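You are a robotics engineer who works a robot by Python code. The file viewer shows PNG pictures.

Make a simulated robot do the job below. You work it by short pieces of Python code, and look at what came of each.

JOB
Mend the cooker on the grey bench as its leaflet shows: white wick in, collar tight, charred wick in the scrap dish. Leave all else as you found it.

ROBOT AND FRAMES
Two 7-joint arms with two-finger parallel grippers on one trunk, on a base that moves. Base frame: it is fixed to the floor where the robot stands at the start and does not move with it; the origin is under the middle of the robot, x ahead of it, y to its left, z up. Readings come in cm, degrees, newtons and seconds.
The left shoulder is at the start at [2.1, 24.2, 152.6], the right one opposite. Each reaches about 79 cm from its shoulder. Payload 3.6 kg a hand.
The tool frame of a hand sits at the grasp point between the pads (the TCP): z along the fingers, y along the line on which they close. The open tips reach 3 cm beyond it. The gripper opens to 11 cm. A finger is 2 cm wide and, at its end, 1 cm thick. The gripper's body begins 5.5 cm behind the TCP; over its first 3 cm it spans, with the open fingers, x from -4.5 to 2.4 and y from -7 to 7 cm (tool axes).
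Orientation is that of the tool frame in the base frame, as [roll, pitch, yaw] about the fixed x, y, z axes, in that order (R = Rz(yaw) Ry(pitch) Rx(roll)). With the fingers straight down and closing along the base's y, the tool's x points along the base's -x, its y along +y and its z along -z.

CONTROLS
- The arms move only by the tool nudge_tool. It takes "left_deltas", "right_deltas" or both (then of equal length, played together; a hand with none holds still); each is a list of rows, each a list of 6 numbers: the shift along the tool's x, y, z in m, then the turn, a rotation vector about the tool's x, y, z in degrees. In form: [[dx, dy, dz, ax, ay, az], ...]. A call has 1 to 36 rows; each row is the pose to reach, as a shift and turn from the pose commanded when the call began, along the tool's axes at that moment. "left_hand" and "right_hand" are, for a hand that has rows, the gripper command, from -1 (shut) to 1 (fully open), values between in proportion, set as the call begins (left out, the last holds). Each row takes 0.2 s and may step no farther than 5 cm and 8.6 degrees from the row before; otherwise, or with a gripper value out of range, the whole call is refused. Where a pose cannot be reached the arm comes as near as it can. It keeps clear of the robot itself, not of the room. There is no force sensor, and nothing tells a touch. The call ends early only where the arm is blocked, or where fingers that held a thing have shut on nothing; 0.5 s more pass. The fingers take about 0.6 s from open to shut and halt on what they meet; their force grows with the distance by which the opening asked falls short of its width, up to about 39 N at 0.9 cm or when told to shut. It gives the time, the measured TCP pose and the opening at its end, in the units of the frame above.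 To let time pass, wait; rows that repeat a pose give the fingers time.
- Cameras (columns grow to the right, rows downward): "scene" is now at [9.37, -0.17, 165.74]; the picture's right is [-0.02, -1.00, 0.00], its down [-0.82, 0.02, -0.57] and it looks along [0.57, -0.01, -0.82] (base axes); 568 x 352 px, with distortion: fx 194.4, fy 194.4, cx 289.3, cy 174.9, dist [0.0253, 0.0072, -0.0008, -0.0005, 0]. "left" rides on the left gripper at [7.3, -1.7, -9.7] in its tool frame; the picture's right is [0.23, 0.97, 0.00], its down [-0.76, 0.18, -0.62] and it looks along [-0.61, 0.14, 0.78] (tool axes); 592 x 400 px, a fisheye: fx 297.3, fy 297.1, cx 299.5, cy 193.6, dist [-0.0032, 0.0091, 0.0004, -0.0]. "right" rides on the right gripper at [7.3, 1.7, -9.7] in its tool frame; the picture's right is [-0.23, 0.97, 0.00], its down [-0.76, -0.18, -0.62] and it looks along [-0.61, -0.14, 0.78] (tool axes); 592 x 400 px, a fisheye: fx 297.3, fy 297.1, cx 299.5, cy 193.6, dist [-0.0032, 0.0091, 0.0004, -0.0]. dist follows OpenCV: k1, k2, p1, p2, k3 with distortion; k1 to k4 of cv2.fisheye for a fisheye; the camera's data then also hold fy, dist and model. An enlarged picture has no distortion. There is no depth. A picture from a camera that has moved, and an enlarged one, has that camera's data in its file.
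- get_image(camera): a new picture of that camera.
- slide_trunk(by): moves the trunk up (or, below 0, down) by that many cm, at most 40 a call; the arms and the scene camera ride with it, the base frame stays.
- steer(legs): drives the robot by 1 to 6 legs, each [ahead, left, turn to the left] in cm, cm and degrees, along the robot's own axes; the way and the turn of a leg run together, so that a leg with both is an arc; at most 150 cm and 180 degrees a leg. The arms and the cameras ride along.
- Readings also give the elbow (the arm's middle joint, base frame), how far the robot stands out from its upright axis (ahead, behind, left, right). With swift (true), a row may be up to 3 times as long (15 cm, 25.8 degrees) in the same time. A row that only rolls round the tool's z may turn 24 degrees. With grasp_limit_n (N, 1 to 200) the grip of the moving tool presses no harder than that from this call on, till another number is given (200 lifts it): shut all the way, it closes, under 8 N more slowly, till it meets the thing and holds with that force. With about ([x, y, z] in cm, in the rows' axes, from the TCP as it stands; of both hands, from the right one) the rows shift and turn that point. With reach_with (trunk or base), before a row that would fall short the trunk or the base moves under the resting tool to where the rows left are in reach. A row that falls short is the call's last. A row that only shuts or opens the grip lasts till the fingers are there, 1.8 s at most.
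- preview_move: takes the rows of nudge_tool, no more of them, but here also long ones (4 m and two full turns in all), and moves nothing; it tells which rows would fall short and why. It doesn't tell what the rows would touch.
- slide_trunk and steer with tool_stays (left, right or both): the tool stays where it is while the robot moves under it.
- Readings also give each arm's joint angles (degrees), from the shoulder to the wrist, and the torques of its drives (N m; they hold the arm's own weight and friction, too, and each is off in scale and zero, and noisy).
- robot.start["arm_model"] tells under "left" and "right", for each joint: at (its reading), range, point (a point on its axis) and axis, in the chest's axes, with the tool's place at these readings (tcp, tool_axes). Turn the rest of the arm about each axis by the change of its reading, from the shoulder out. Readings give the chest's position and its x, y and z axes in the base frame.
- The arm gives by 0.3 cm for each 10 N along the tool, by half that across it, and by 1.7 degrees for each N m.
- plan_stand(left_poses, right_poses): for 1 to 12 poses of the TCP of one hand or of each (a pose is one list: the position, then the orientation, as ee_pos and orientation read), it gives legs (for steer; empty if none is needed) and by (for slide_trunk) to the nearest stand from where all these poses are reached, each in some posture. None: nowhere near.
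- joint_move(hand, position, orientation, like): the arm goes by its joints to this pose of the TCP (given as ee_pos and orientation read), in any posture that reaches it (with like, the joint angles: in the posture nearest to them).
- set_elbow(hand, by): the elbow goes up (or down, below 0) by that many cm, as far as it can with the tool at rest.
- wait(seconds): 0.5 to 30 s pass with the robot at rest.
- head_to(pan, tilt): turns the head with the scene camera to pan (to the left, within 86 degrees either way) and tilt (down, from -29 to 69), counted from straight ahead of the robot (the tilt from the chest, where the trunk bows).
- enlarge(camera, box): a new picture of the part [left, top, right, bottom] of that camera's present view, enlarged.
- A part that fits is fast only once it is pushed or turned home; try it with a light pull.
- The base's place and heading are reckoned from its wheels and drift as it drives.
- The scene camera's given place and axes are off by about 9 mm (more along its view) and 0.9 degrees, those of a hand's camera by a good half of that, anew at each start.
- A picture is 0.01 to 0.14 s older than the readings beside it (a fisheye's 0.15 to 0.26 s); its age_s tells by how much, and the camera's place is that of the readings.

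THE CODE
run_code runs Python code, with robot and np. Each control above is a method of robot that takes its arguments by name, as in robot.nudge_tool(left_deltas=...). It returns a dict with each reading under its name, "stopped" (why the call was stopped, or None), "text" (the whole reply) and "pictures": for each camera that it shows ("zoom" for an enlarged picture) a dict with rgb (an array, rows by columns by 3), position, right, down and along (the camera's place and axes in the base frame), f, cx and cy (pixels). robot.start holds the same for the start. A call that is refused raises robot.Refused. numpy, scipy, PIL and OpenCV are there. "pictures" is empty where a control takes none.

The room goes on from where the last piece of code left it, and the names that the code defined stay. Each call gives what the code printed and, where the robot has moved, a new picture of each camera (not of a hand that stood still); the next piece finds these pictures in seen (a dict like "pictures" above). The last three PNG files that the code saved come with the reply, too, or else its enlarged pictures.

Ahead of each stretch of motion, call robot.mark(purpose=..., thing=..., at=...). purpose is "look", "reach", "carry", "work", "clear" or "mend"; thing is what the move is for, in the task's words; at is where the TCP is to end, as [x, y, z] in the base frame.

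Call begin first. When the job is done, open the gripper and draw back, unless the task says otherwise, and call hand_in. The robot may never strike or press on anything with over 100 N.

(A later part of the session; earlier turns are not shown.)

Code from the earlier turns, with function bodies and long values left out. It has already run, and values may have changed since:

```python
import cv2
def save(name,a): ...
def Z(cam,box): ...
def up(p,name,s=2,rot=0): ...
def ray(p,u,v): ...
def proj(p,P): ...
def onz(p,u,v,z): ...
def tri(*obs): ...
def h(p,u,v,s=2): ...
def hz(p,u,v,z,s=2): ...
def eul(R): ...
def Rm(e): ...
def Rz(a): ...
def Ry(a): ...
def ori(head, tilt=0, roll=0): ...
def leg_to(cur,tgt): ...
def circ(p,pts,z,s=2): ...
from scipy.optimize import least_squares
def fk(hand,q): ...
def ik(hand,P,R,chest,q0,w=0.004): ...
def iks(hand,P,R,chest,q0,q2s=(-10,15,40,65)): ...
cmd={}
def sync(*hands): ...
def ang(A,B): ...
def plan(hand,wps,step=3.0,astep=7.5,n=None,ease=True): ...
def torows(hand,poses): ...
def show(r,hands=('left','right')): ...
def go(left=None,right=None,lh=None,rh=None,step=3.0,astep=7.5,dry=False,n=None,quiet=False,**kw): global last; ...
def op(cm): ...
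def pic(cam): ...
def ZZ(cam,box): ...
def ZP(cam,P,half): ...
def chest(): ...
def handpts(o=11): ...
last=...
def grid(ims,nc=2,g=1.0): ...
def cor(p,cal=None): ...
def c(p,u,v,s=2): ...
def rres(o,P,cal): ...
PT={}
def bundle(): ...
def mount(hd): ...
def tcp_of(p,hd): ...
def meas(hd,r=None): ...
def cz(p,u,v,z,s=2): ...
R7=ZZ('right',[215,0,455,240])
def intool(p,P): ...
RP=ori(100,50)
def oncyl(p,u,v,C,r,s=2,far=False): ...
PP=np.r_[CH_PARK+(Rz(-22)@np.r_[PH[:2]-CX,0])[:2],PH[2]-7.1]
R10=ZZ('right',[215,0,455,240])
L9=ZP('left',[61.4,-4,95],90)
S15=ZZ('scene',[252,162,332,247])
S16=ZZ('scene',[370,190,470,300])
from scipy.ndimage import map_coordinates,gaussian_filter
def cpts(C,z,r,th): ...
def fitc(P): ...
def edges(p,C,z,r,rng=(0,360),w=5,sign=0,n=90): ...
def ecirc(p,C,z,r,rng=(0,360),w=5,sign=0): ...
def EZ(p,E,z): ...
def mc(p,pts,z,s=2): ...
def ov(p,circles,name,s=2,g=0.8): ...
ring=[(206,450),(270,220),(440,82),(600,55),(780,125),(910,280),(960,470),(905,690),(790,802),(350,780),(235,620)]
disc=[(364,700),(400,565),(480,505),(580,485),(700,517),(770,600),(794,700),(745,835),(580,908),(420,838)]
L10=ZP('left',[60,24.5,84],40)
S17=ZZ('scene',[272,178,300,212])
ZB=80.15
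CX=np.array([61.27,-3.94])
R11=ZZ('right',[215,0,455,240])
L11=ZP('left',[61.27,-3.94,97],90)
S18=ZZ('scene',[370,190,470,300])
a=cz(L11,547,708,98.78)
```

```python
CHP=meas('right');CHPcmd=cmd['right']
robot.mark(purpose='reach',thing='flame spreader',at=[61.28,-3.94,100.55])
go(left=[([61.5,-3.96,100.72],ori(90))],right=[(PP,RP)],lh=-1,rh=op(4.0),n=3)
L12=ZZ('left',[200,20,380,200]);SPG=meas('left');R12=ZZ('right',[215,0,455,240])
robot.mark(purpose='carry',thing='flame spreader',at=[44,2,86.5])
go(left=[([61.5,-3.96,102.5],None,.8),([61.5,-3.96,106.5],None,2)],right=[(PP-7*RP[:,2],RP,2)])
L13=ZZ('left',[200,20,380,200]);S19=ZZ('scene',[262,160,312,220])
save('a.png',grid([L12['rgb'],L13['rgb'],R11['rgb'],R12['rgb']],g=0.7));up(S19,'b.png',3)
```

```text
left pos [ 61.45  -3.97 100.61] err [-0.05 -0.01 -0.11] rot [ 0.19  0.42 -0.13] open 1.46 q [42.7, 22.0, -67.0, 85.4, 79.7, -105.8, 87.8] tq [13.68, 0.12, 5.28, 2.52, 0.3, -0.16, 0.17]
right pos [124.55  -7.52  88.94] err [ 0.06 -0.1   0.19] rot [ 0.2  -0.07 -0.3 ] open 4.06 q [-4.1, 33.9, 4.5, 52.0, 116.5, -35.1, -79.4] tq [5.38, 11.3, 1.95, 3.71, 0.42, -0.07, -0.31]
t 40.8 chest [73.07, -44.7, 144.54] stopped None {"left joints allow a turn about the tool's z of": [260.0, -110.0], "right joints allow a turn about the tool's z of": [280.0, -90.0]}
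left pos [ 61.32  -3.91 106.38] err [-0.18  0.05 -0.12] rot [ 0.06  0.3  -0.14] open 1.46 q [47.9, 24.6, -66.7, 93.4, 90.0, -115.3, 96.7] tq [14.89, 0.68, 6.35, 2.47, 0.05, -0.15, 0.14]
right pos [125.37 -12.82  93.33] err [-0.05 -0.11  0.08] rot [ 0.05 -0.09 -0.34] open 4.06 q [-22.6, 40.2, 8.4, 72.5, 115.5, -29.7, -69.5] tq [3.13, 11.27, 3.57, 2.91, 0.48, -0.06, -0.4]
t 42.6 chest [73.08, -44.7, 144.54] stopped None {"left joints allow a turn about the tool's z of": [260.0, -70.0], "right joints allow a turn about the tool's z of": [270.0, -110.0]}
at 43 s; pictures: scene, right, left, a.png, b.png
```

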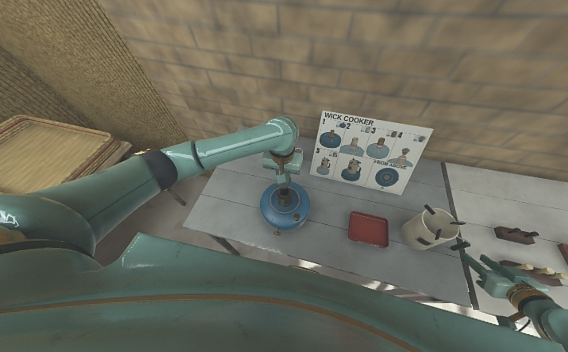

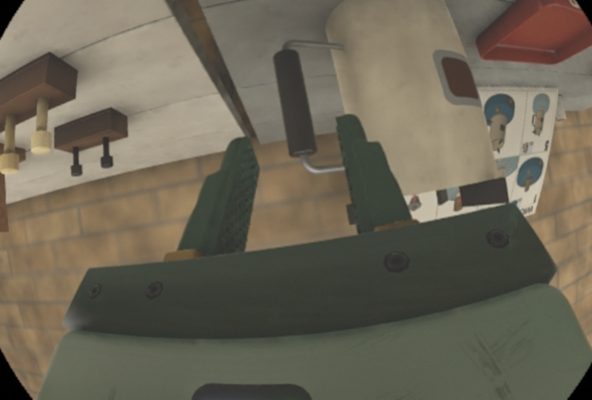

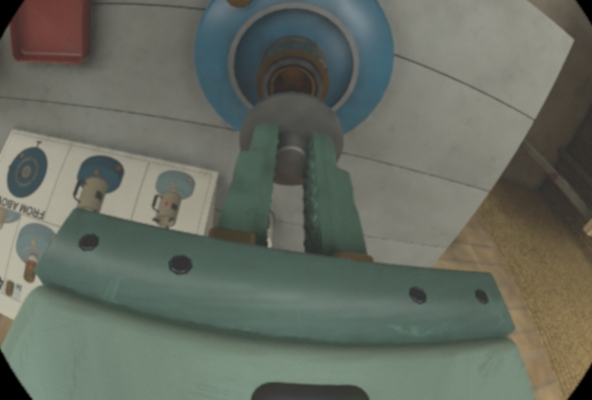

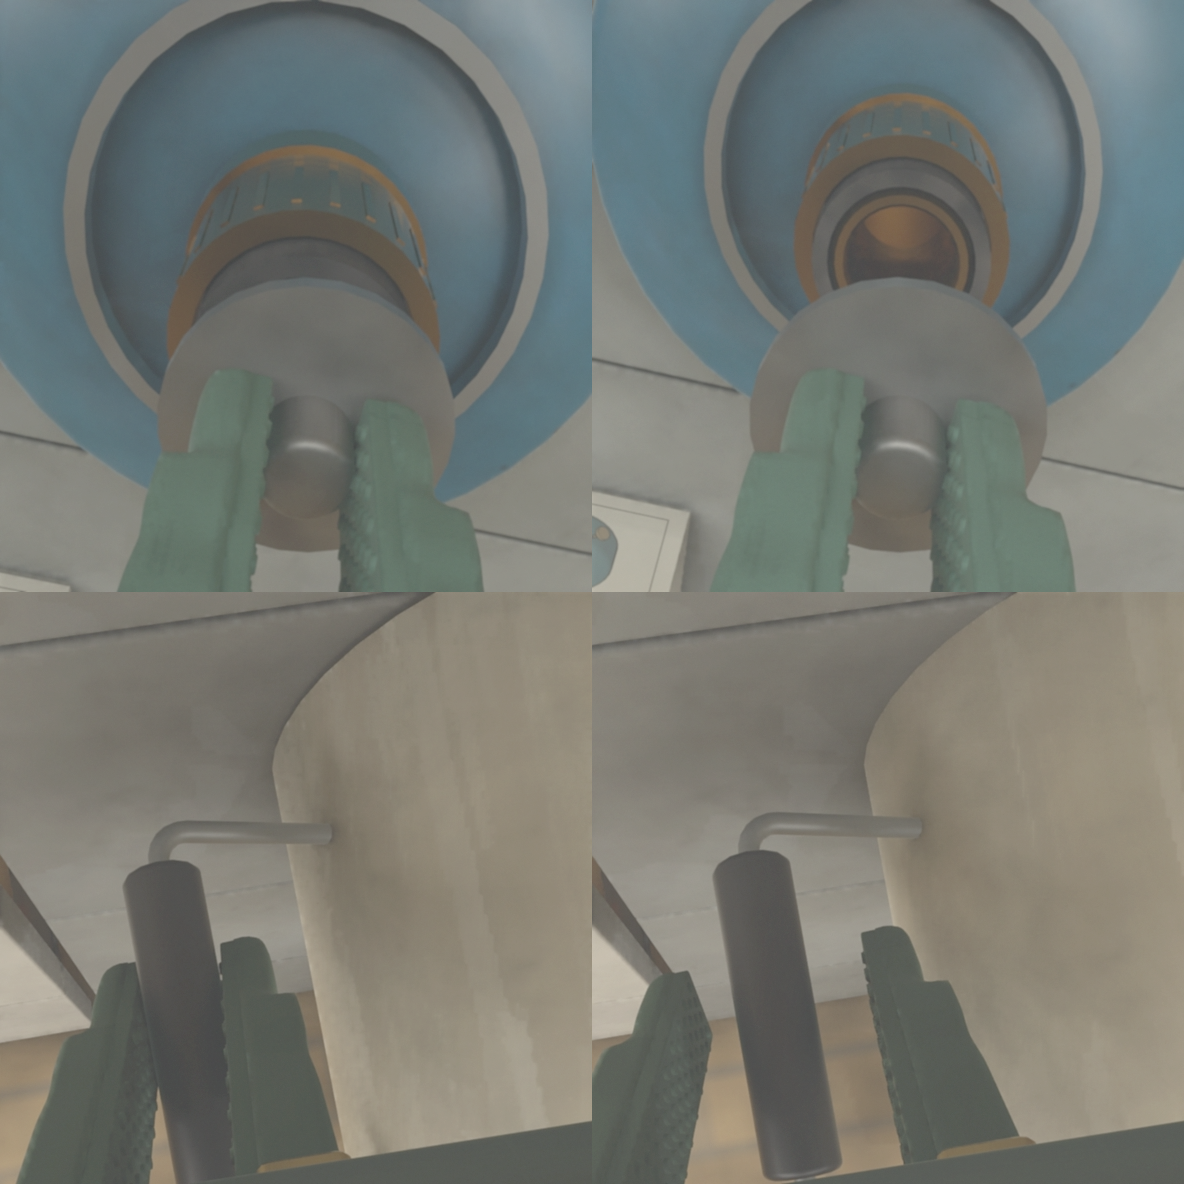

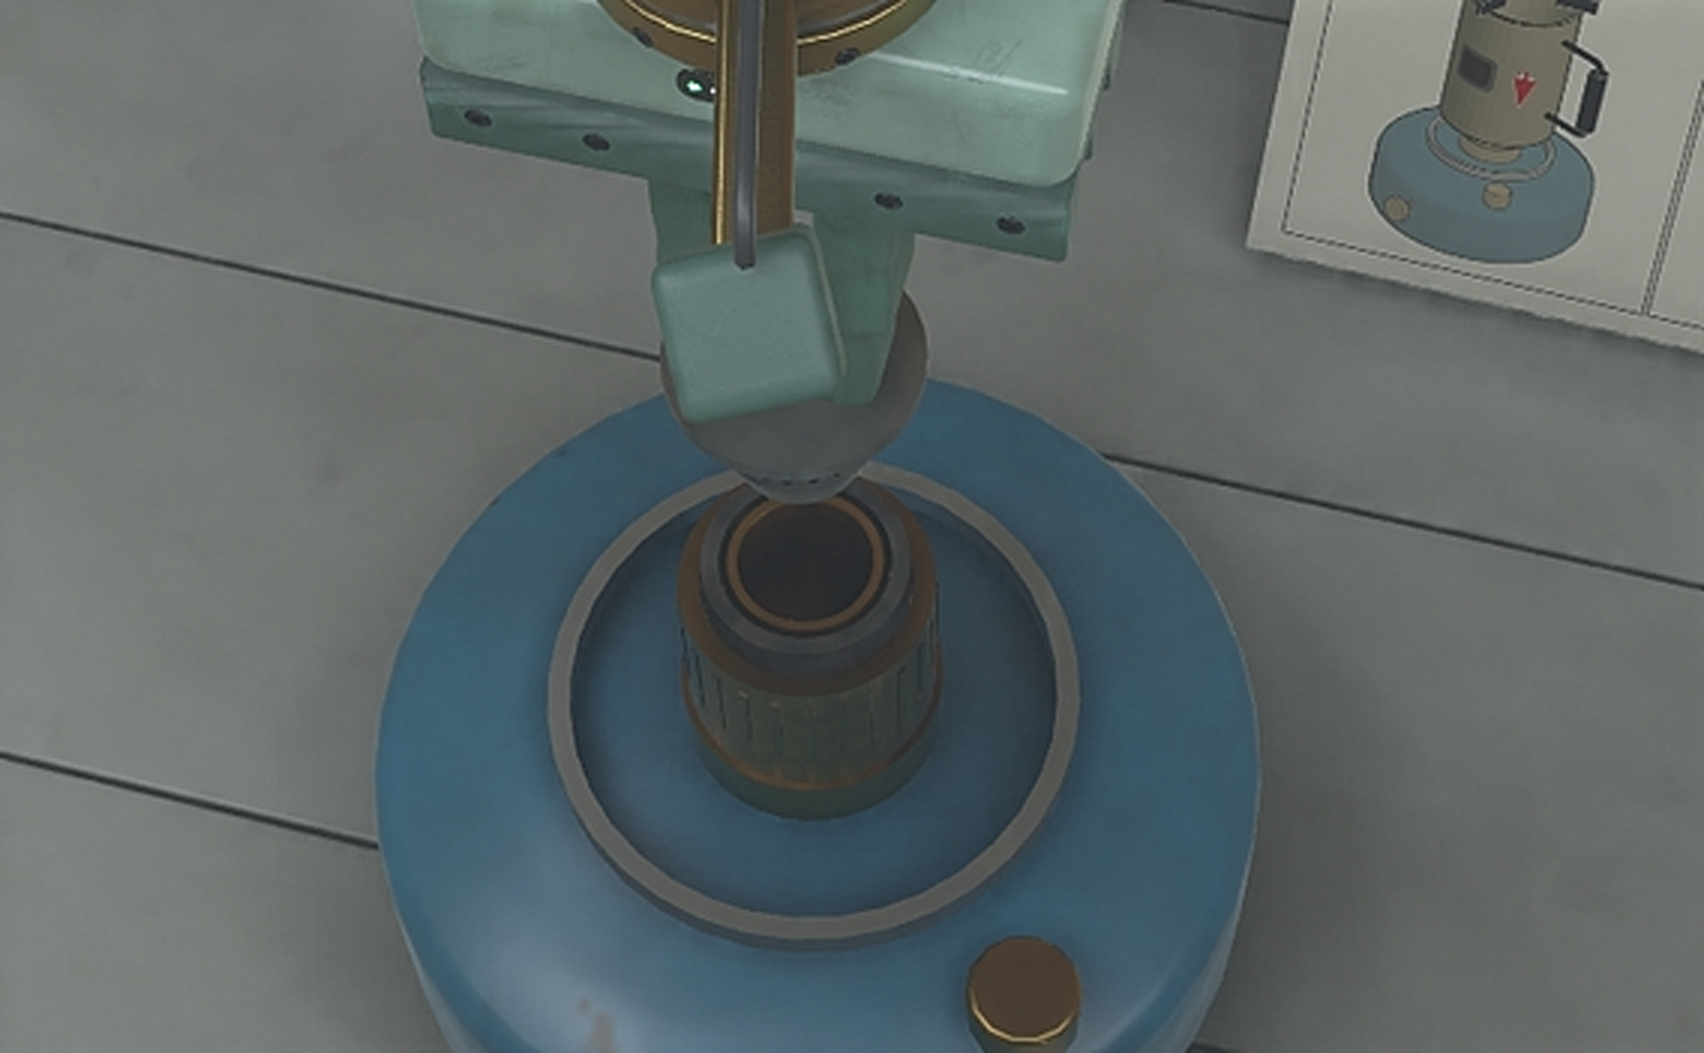

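```python
print([oncyl(S19,803,503,np.array([61.3,-3.9]),r_,3) for r_ in (1.15,1.3)])
for z in (94.6,94.9,95.2):
    f=mc(L13,[(245,268),(252,225),(280,200),(310,194),(345,204),(370,232),(377,270)],z,1);g=mc(S19,[(726,562),(750,513),(862,515),(884,562),(862,612),(805,633),(750,612)],z,3)
    print('tube',z,ecirc(L13,f[:2],z,f[2],(160,380),3,-1)[0],g, 'wick in',mc(S19,[(718,562),(742,508),(868,508),(893,562),(868,620),(805,643),(742,618)],z,3),'out',mc(S19,[(700,562),(725,502),(885,502),(911,562),(880,632),(805,661),(730,630)],z,3))
RHOLD=ori(137,50);HC=np.r_[CX+7.1*np.array([np.cos(np.radians(-43)),np.sin(np.radians(-43))]),87.55];PHOLD=HC-RHOLD@[1,0,3];print(PHOLD)
SP=np.array([34,-8,87.0])
kw=dict(left=[([52,-5,106],None),(SP+[3,0,12],None),(SP+[0,0,7],None),(SP+[0,0,2.5],None,2)],right=[([121,-19,97],ori(103,50)),([105,-20,99],ori(115,50)),(PHOLD+[8,-5,6],ori(134,50)),(PHOLD+[0,0,1.5],RHOLD,2)])
go(**kw,dry=True,step=3.5)
# clearance of the right hand to the parked chimney and its handle
for P,R in plan('right',kw['right'],3.5)[:10]:
    W=P+handpts(5)@R.T;print(P,(np.hypot(W[:,0]-115,W[:,1]+3)-5.4).min().round(1),(np.hypot(W[:,0]-124.4,W[:,1]+6.8)-.9).min().round(1),np.linalg.norm(W-[112.6,-9,96.5],axis=1).min().round(1))
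```

```text
[array([61.61, -5.01, 99.38]), array([61.66, -5.15, 99.65])]
tube 94.6 [61.38 -3.8   1.7   0.  ] [61.25 -3.86  1.69  0.02] wick in [61.25 -3.87  1.89  0.02] out [61.26 -3.89  2.28  0.03]
tube 94.9 [61.4  -3.9   1.68  0.  ] [61.29 -4.01  1.68  0.02] wick in [61.3  -4.02  1.88  0.02] out [61.3  -4.04  2.26  0.03]
tube 95.2 [61.42 -4.    1.65  0.  ] [61.34 -4.16  1.67  0.02] wick in [61.35 -4.18  1.88  0.02] out [61.35 -4.19  2.25  0.03]
[67.67 -9.91 90.24]
22 every row is in reach
[124.52 -13.98  94.01] 4.9 3.4 9.2
[122.73 -16.54  95.53] 6.6 5.3 8.4
[120.88 -19.01  97.02] 8.6 7.7 9.0
[117.44 -19.22  97.44] 7.9 8.8 8.2
[114.   -19.44  97.87] 7.2 11.0 7.4
[110.57 -19.65  98.3 ] 7.5 13.7 6.7
[107.13 -19.87  98.73] 8.6 15.9 7.7
[103.7  -19.77  98.88] 10.3 18.3 9.7
[100.3  -19.18  98.56] 12.0 20.7 12.2
[ 96.89 -18.59  98.24] 13.5 23.3 14.5
at 43 s; pictures: scene
```

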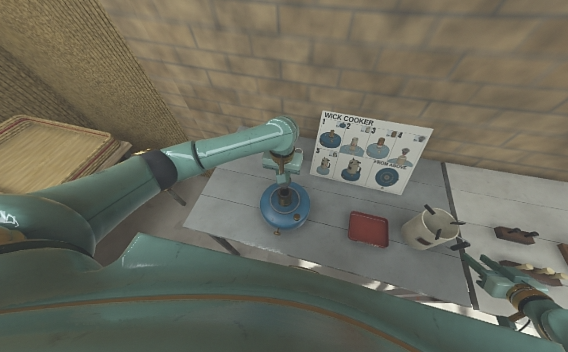

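```python
robot.mark(purpose='carry',thing='flame spreader',at=list(SP))
go(**kw,step=3.5,rh=op(5.2))
S20=ZP('scene',[34,-8,86],25);L14=ZZ('left',[200,20,380,200]);R13=ZZ('right',[200,0,440,240]);S21=ZZ('scene',[262,175,332,245])
up(S20,'a.png');up(R13,'b.png',2,2);up(S21,'c.png')
```

```text
left pos [33.82 -7.86 89.49] err [-0.18  0.14 -0.01] rot [0.11 0.26 0.03] open 1.46 q [25.8, 45.0, -54.3, 69.8, 74.5, -72.3, 39.0] tq [11.16, 8.18, 5.19, 1.61, 0.12, -0.22, 0.11]
right pos [67.91 -9.84 91.6 ] err [ 0.24  0.07 -0.15] rot [ 0.3   0.05 -0.27] open 5.25 q [23.7, 15.5, -80.4, 78.6, 157.6, 32.7, -135.3] tq [8.46, -2.23, 1.76, 4.67, -0.19, -0.64, -0.23]
t 48.3 chest [73.18, -44.72, 144.46] stopped None {"left joints allow a turn about the tool's z of": [210.0, -140.0], "right joints allow a turn about the tool's z of": [320.0, -110.0]}
at 48 s; pictures: scene, right, left, a.png, b.png, c.png
```

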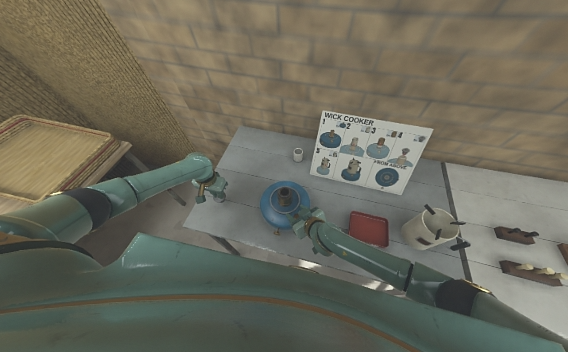

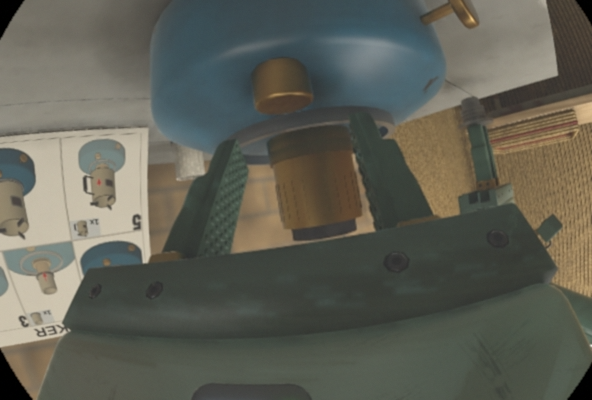

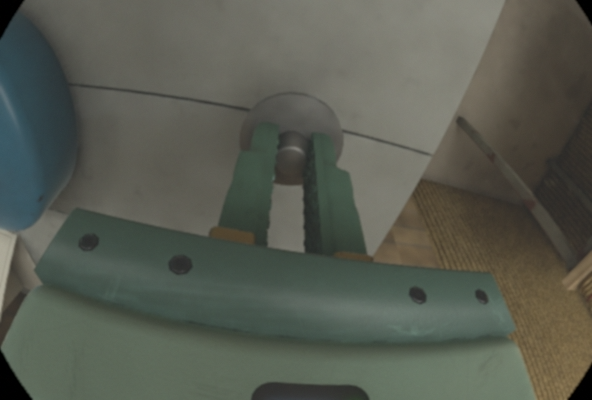

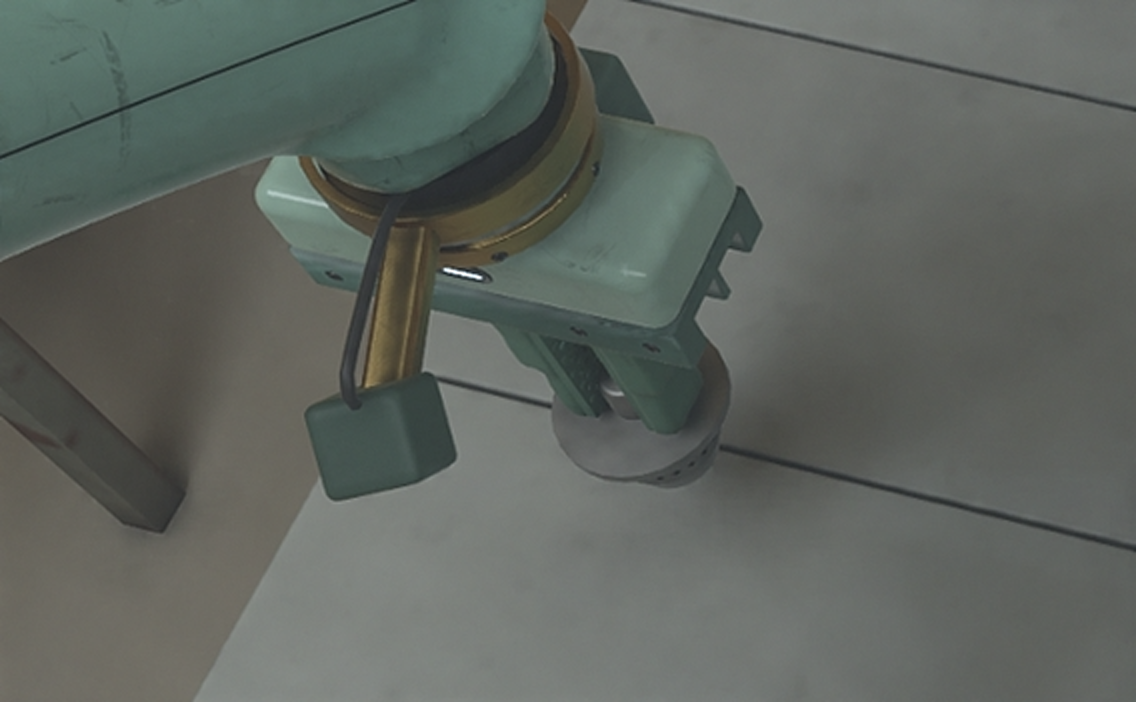

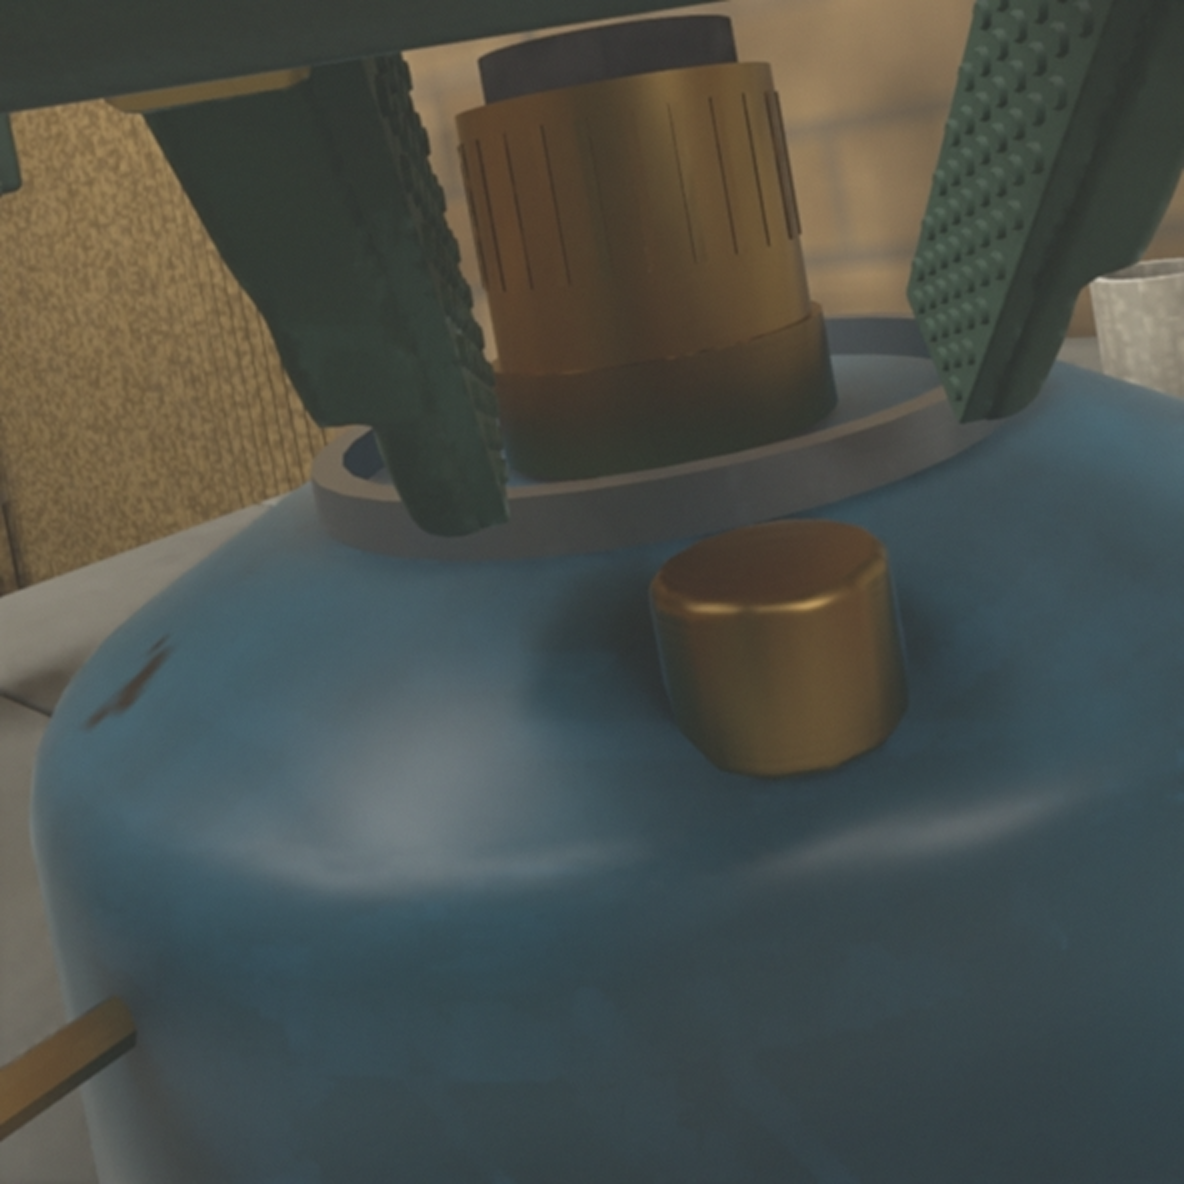

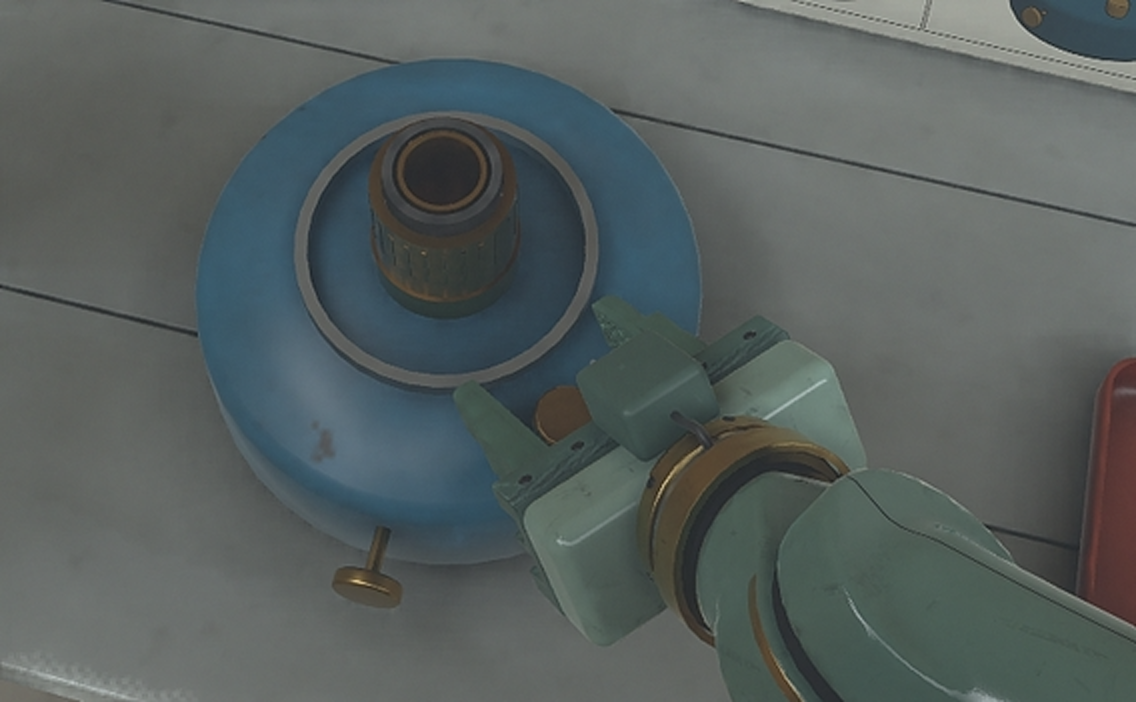

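```python
def f_(u,v): return (1183-u,1183-v)
for n,uv,r_ in [('wick top',(610,22),2.2),('collar top',(620,77),2.78),('step',(670,356),2.95),('collar bottom',(570,480),2.95),('ring top',(700,476),6.06),('ring bottom',(690,536),6.06)]:
    print(n,oncyl(R13,*f_(*uv),CX,r_))
print('cap foot',oncyl(R13,*f_(800,773),np.array([67.54,-9.74]),1.15))
def sil(p,a,b,C,s=2):
    # lateral offset of a cylinder's axis from C and its radius, from two silhouette points
    out=[]
    for u,v in (a,b):
        o,d=ray(*c(p,u,v,s));d=d[:2]/np.linalg.norm(d[:2]);n=np.array([-d[1],d[0]]);out.append(((o[:2]-C)@n,n))
    return (out[0][0]+out[1][0])/2*(out[0][1]+out[1][1])/2,abs(out[0][0]-out[1][0])/2
print(sil(R13,f_(491,330),f_(806,275),CX),sil(R13,f_(482,85),f_(735,45),CX))
R14=ZP('right',[33.8,-7.9,85],25);up(R14,'a.png',2,2)
```

```text
wick top [62.95 -5.35 94.98]
collar top [63.35 -5.79 94.05]
step [63.47 -5.91 89.76]
collar bottom [61.81 -6.84 88.08]
ring top [65.63 -8.15 88.69]
ring bottom [65.45 -8.33 87.97]
cap foot [ 68.34 -10.56  86.67]
(array([0.1 , 0.09]), np.float64(2.7919389742133154)) (array([0.12, 0.11]), np.float64(2.2295394484696667))
at 48 s; pictures: a.png
```

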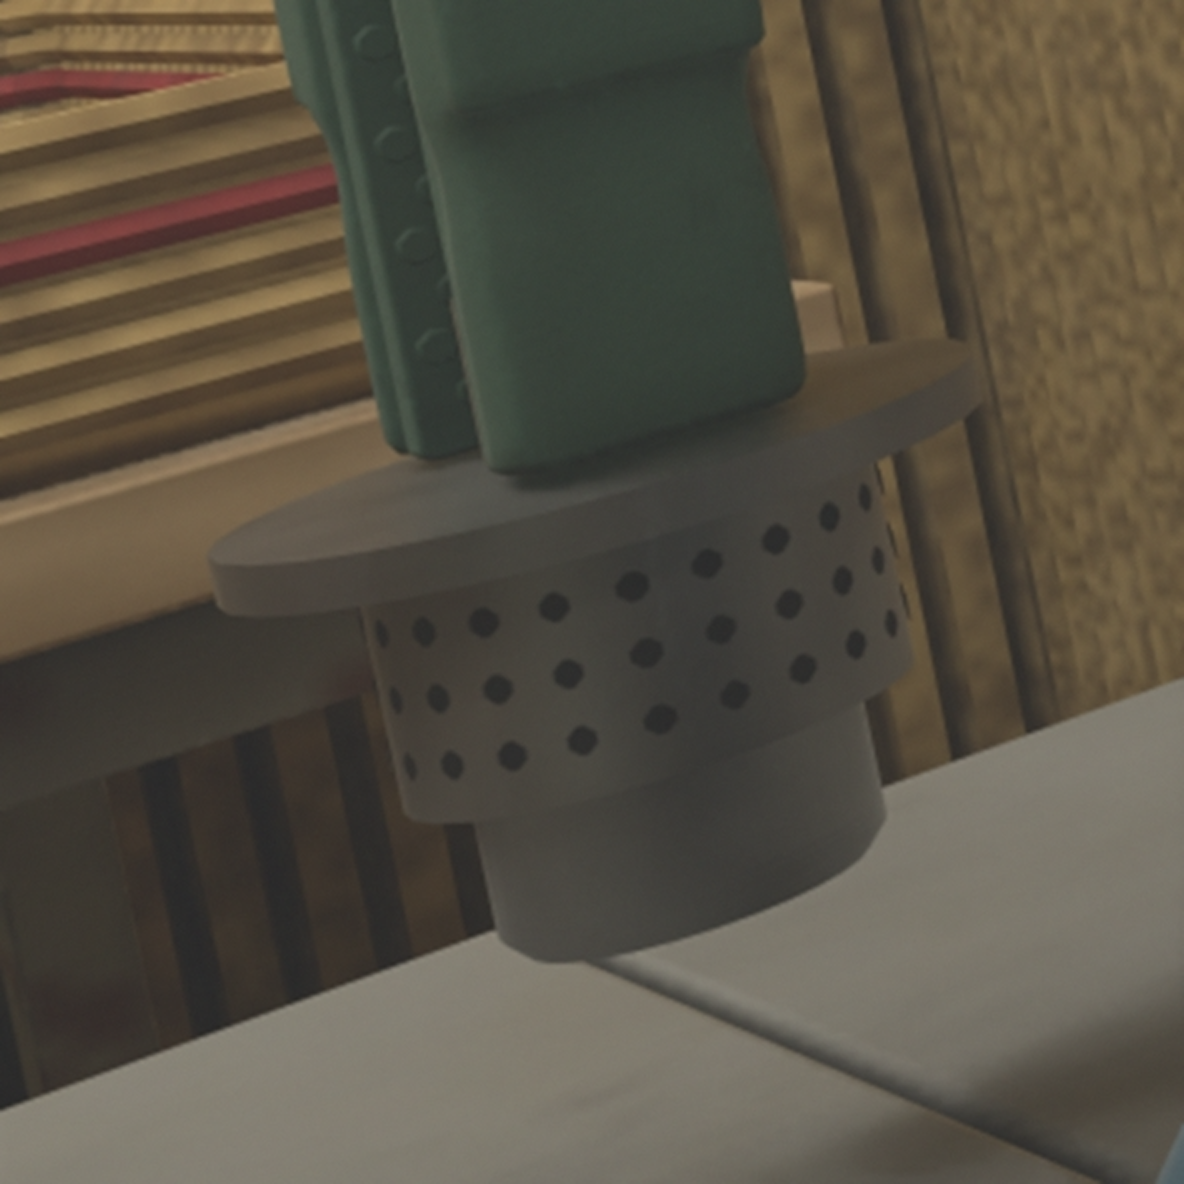

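```python
Cs=np.array([33.82,-7.86]);print(sil(R14,f_(485,880),f_(875,760),Cs))
b=oncyl(R14,*f_(705,932),Cs,1.3);t=oncyl(R14,*f_(655,433),Cs,1.6);d=oncyl(R14,*f_(610,500),Cs,2.6);print(b,t,d)
zs=ZB+3+(t[2]-b[2]);print(zs,ZB+89.49-b[2])
SP=np.array([34,-8.7,round(zs-0.05,2)])
go(left=[(SP+[0,0,.6],None,1.2),(SP,None,.4)],right=[(PHOLD+[-.1,0,-0.1],RHOLD,.6)])
R15=ZP('right',[33.8,-8.6,82.5],25);up(R15,'a.png',2,2)
R16=ZZ('right',[200,0,440,240]);up(R16,'b.png',2,2);L15=ZZ('left',[200,20,380,200]);save('c.png',grid([L14['rgb'],L15['rgb']],g=.7))
```

```text
(array([0.02, 0.06]), np.float64(1.3341644854923653))
[35.09 -8.15 82.68] [35.42 -7.92 86.65] [36.33 -8.54 86.39]
87.12498557083401 86.96137808366352
left pos [33.92 -8.67 87.02] err [-0.08  0.03 -0.05] rot [ 0.09  0.3  -0.12] open 1.46 q [24.7, 42.6, -54.6, 65.2, 72.6, -68.4, 36.0] tq [10.45, 8.9, 5.2, 1.89, 0.2, -0.31, 0.2]
right pos [67.67 -9.89 90.3 ] err [0.1  0.02 0.16] rot [ 0.35  0.34 -0.19] open 5.24 q [24.0, 14.3, -81.5, 74.7, 154.9, 29.6, -130.2] tq [6.33, 0.08, 0.53, 2.75, 0.1, 0.04, -0.43]
t 49.8 chest [73.05, -44.86, 144.45] stopped None {"left joints allow a turn about the tool's z of": [210.0, -140.0], "right joints allow a turn about the tool's z of": [320.0, -110.0]}
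at 50 s; pictures: scene, right, left, a.png, b.png, c.png
```

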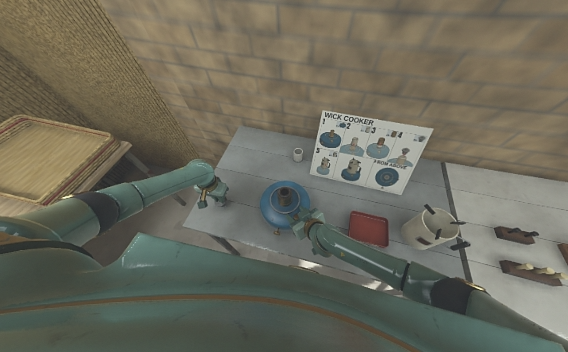

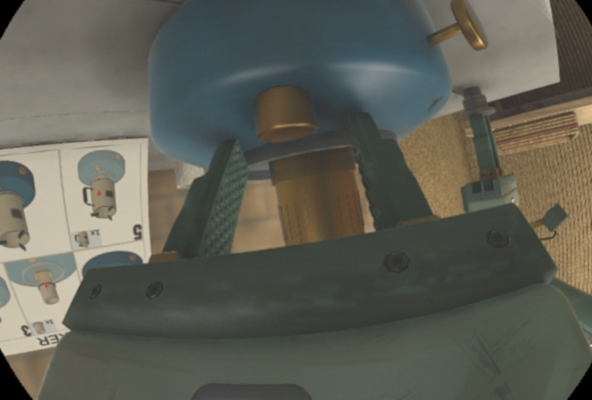

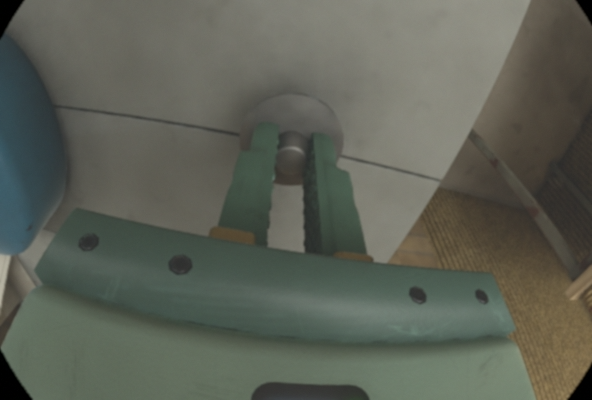

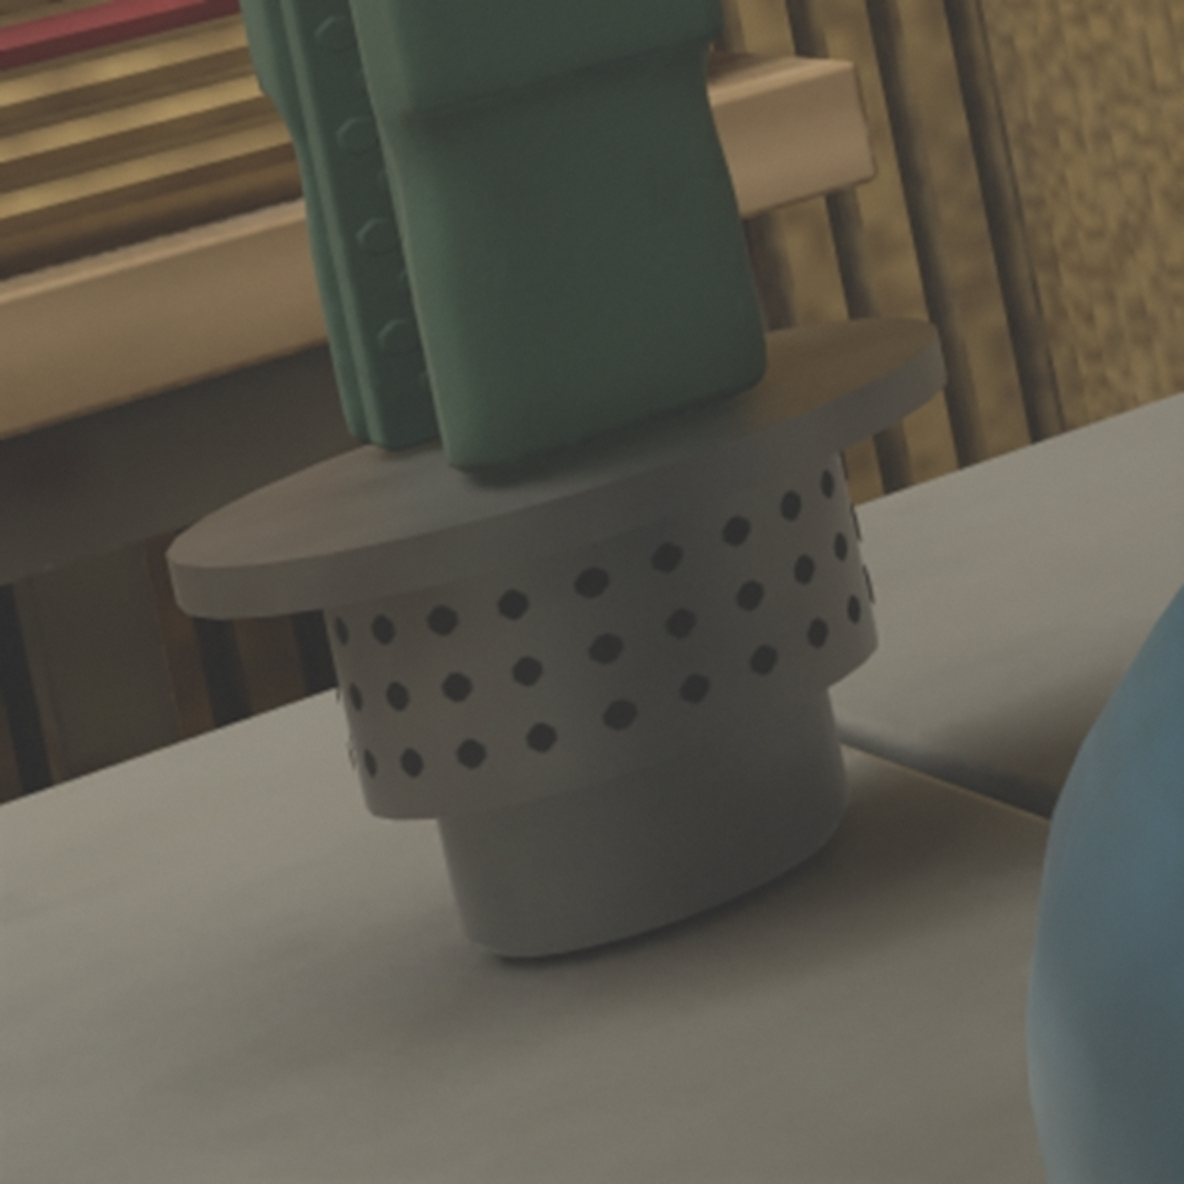

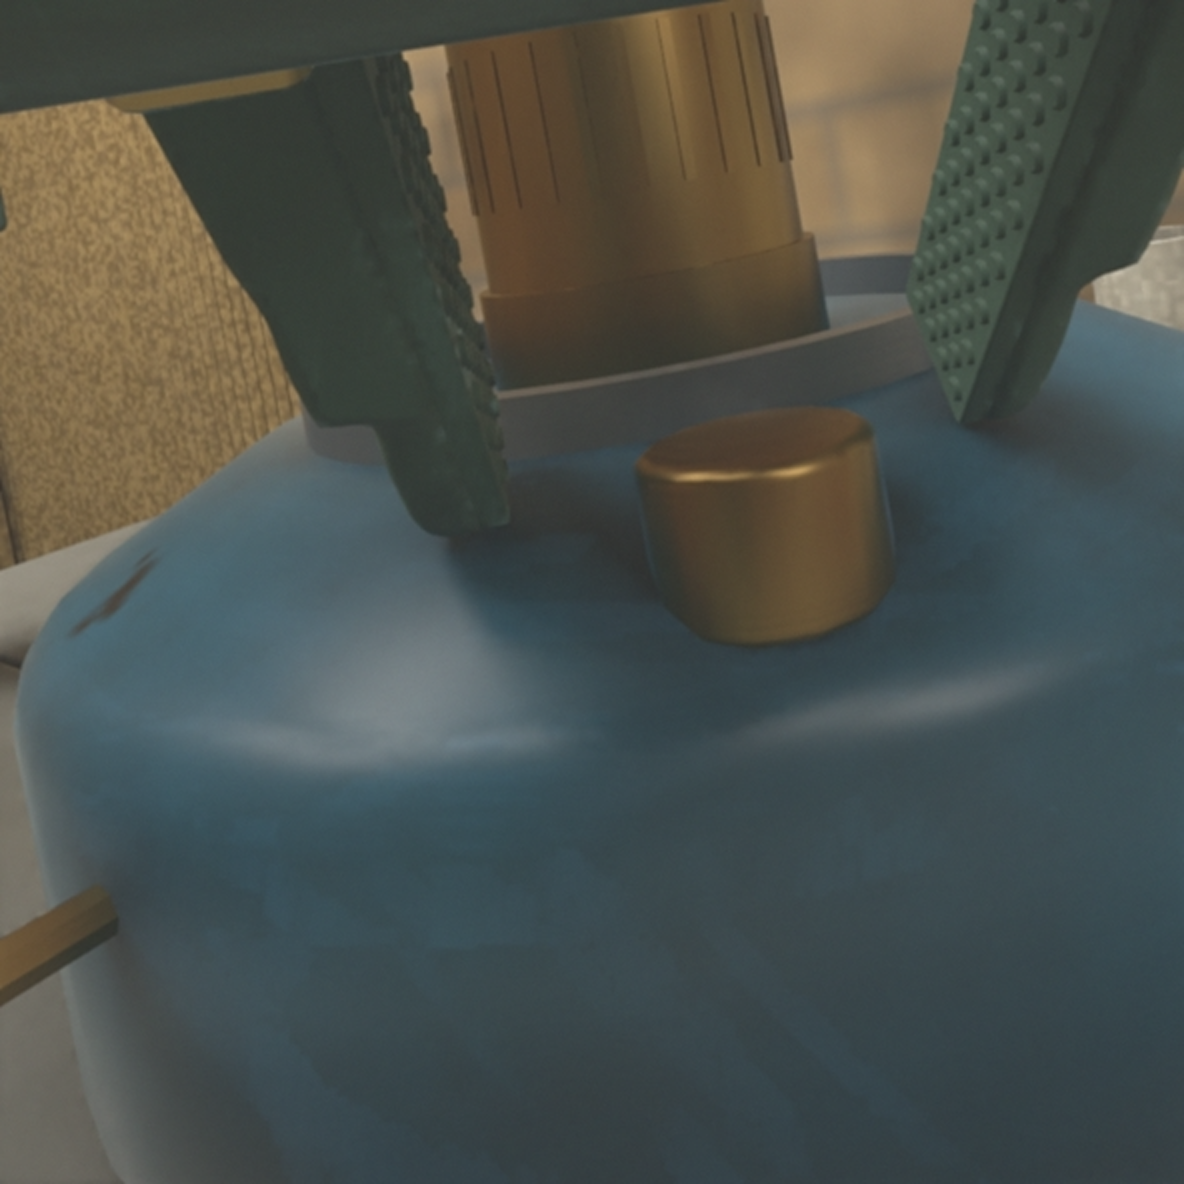

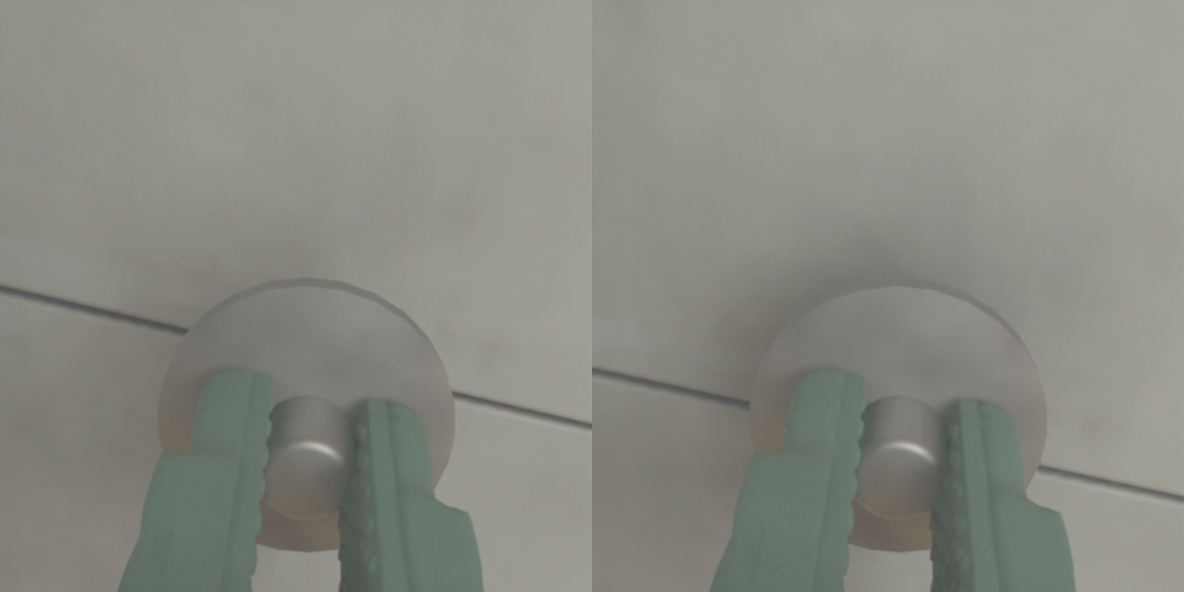

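```python
SPP=meas('left');CX=np.array([61.33,-3.9])
robot.mark(purpose='clear',thing='flame spreader',at=[34,-8.7,91])
go(left=[(SP+[0,0,-.05],None)],lh=op(8.0),n=1,quiet=True)
robot.mark(purpose='reach',thing='collar',at=[61.33,-3.9,93.8])
kw=dict(left=[(SP+[0,0,4],ori(75)),([38,-8,97],ori(25)),([48,-6,101],ori(-55)),([61.4,-3.92,100.5],ori(-145))],astep=8.3)
go(**kw,dry=True)
go(**kw)
L16=ZP('left',[61.3,-3.9,92.5],85);up(L16,'a.png');R17=ZP('right',[33.8,-8.6,82.5],25);up(R17,'b.png',1,2)
```

```text
30 left hand would fall short: row 23, 24, 25, 26, 27, 28, 29, 30 (row 23: the arm would meet the robot's body; short by 0.2 cm and 55.0 degrees; another posture of the arm reaches the last pose; with reach_with the robot looks for a place from which the rows are in reach)
left pos [ 61.27  -4.02 100.57] err [-0.13 -0.1   0.07] rot [-0.22  0.35 -0.15] open 8.02 q [48.6, 23.6, -75.7, 84.8, 82.8, -99.4, -146.5] tq [15.13, 0.25, 5.6, 2.28, 0.13, -0.27, 0.14]
t 56.8 chest [73.08, -44.85, 144.45] stopped None {"left joints allow a turn about the tool's z of": [20.0, -340.0]}
at 57 s; pictures: scene, left, a.png, b.png
```

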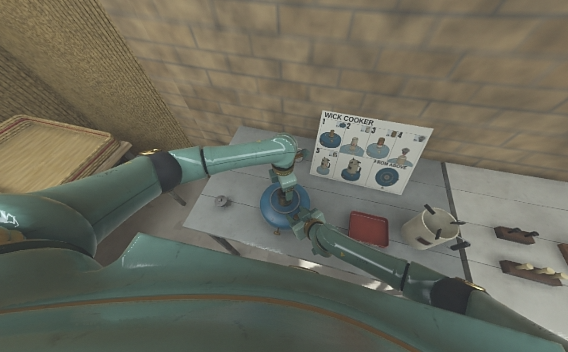

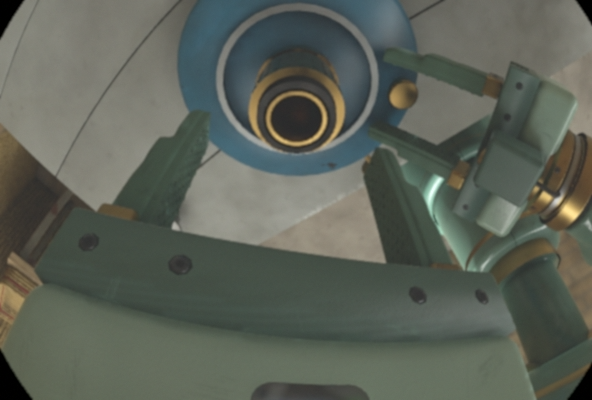

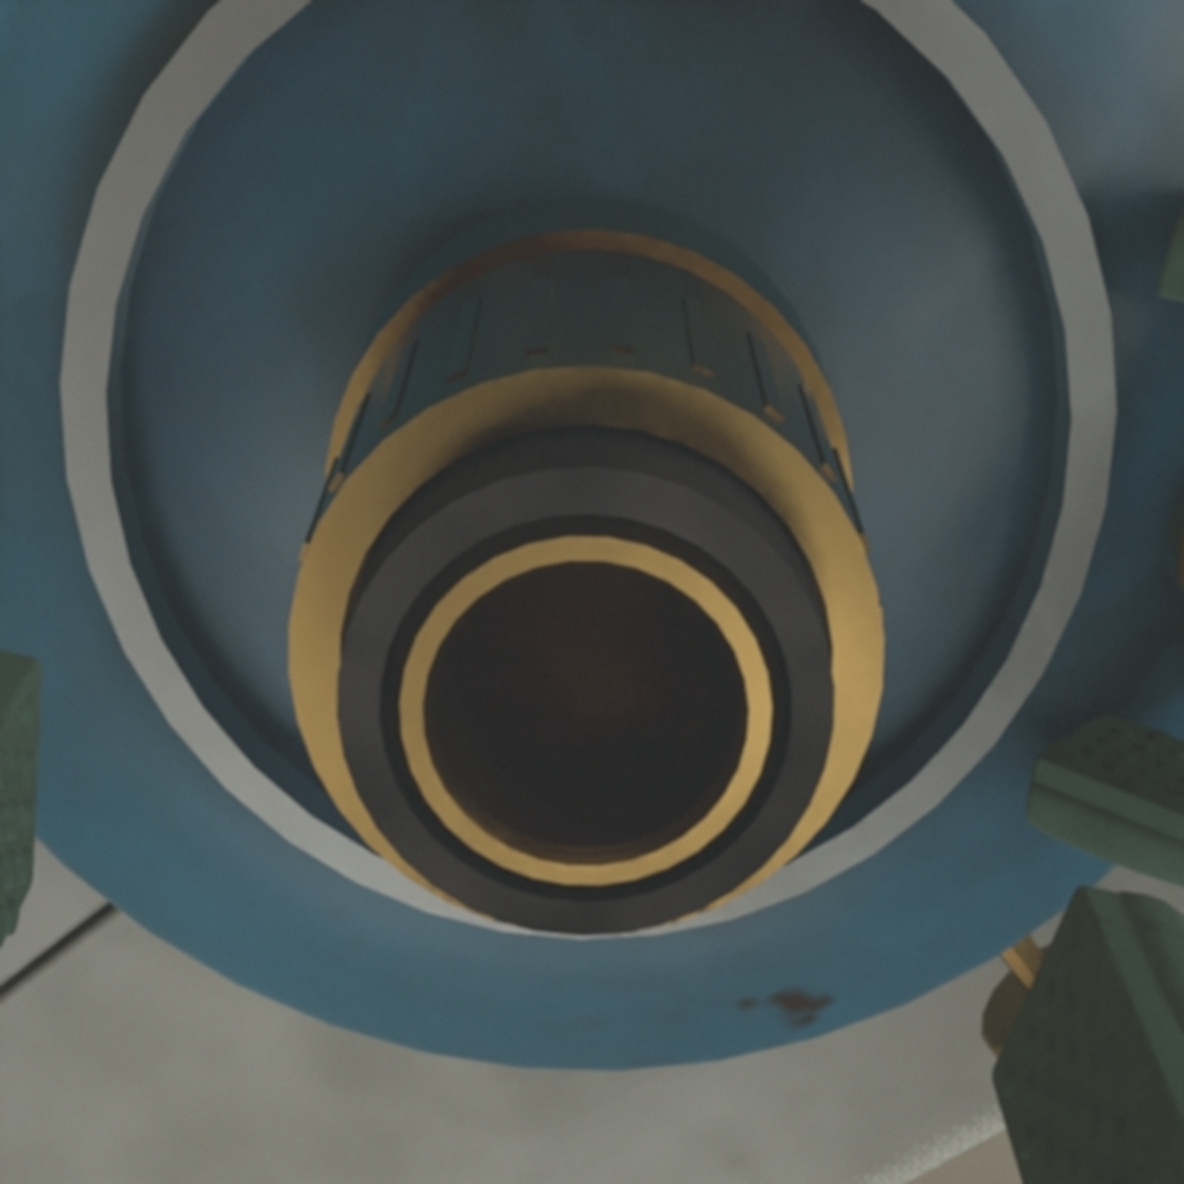

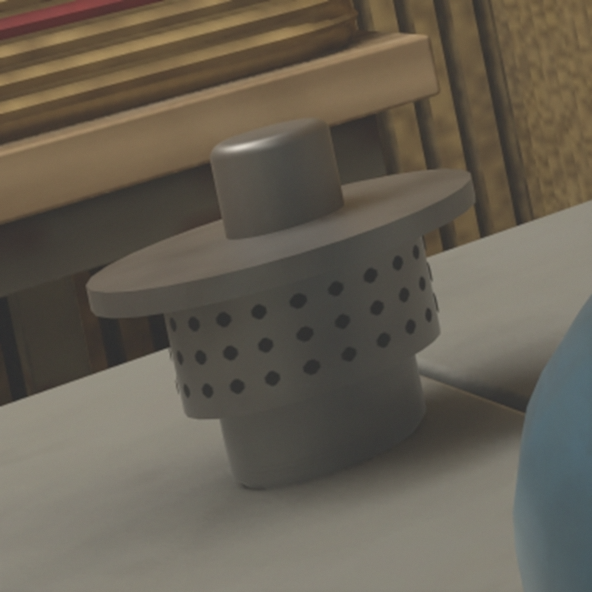

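```python
for z in (94.7,95,95.3):
    f=mc(L16,[(399,710),(450,590),(585,535),(720,590),(773,710),(720,832),(585,885),(452,832)],z);print('tube',z,ecirc(L16,f[:2],z,f[2],(0,360),3,-1)[0])
for z in (88.4,88.7,89):
    f=mc(L16,[(61,385),(145,97),(90,575),(290,845),(590,939),(885,850),(1085,600),(1116,400),(1040,115)],z);print('ring',z,ecirc(L16,f[:2],z,f[2],(0,360),3,-1)[0])
print(cz(L16,747,1004,87.23),PT['sp'])
HD=-145
def turn(h0,h1,z0,z1,C,n=None):
    n=int(np.ceil(abs(h1-h0)/45));return [(np.r_[C,z0+(z1-z0)*i/n],ori(h0+(h1-h0)*i/n)) for i in range(1,n+1)]
go(left=[(np.r_[CX,93.9],ori(HD))],dry=True)
go(left=[(np.r_[CX,93.9],ori(HD))]+turn(HD,HD+170,93.9,93.9,CX),astep=15,dry=True)
go(left=[(np.r_[CX,93.9],ori(HD))]+turn(HD,HD+310,93.9,93.9,CX),astep=15,dry=True)
```

```text
tube 94.7 [61.42 -4.16  1.72  0.  ]
tube 95 [61.52 -4.06  1.68  0.  ]
tube 95.3 [61.62 -3.96  1.65  0.  ]
ring 88.4 [61.36 -4.17  6.21  0.01]
ring 88.7 [61.43 -4.1   6.12  0.01]
ring 89 [61.5  -4.03  6.03  0.01]
[ 57.72 -11.81  87.23] [ 58.1  -11.9   87.23]
4 every row is in reach
15 every row is in reach
24 left hand would fall short: row 15, 16, 17, 18, 19, 20, 21, 22, 23, 24 (row 15: joint 7 at its end (1 is at the shoulder); short by 0.1 cm and 158.0 degrees; another posture of the arm reaches the last pose; with reach_with the robot looks for a place from which the rows are in reach)
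at 57 s; pictures: scene
```

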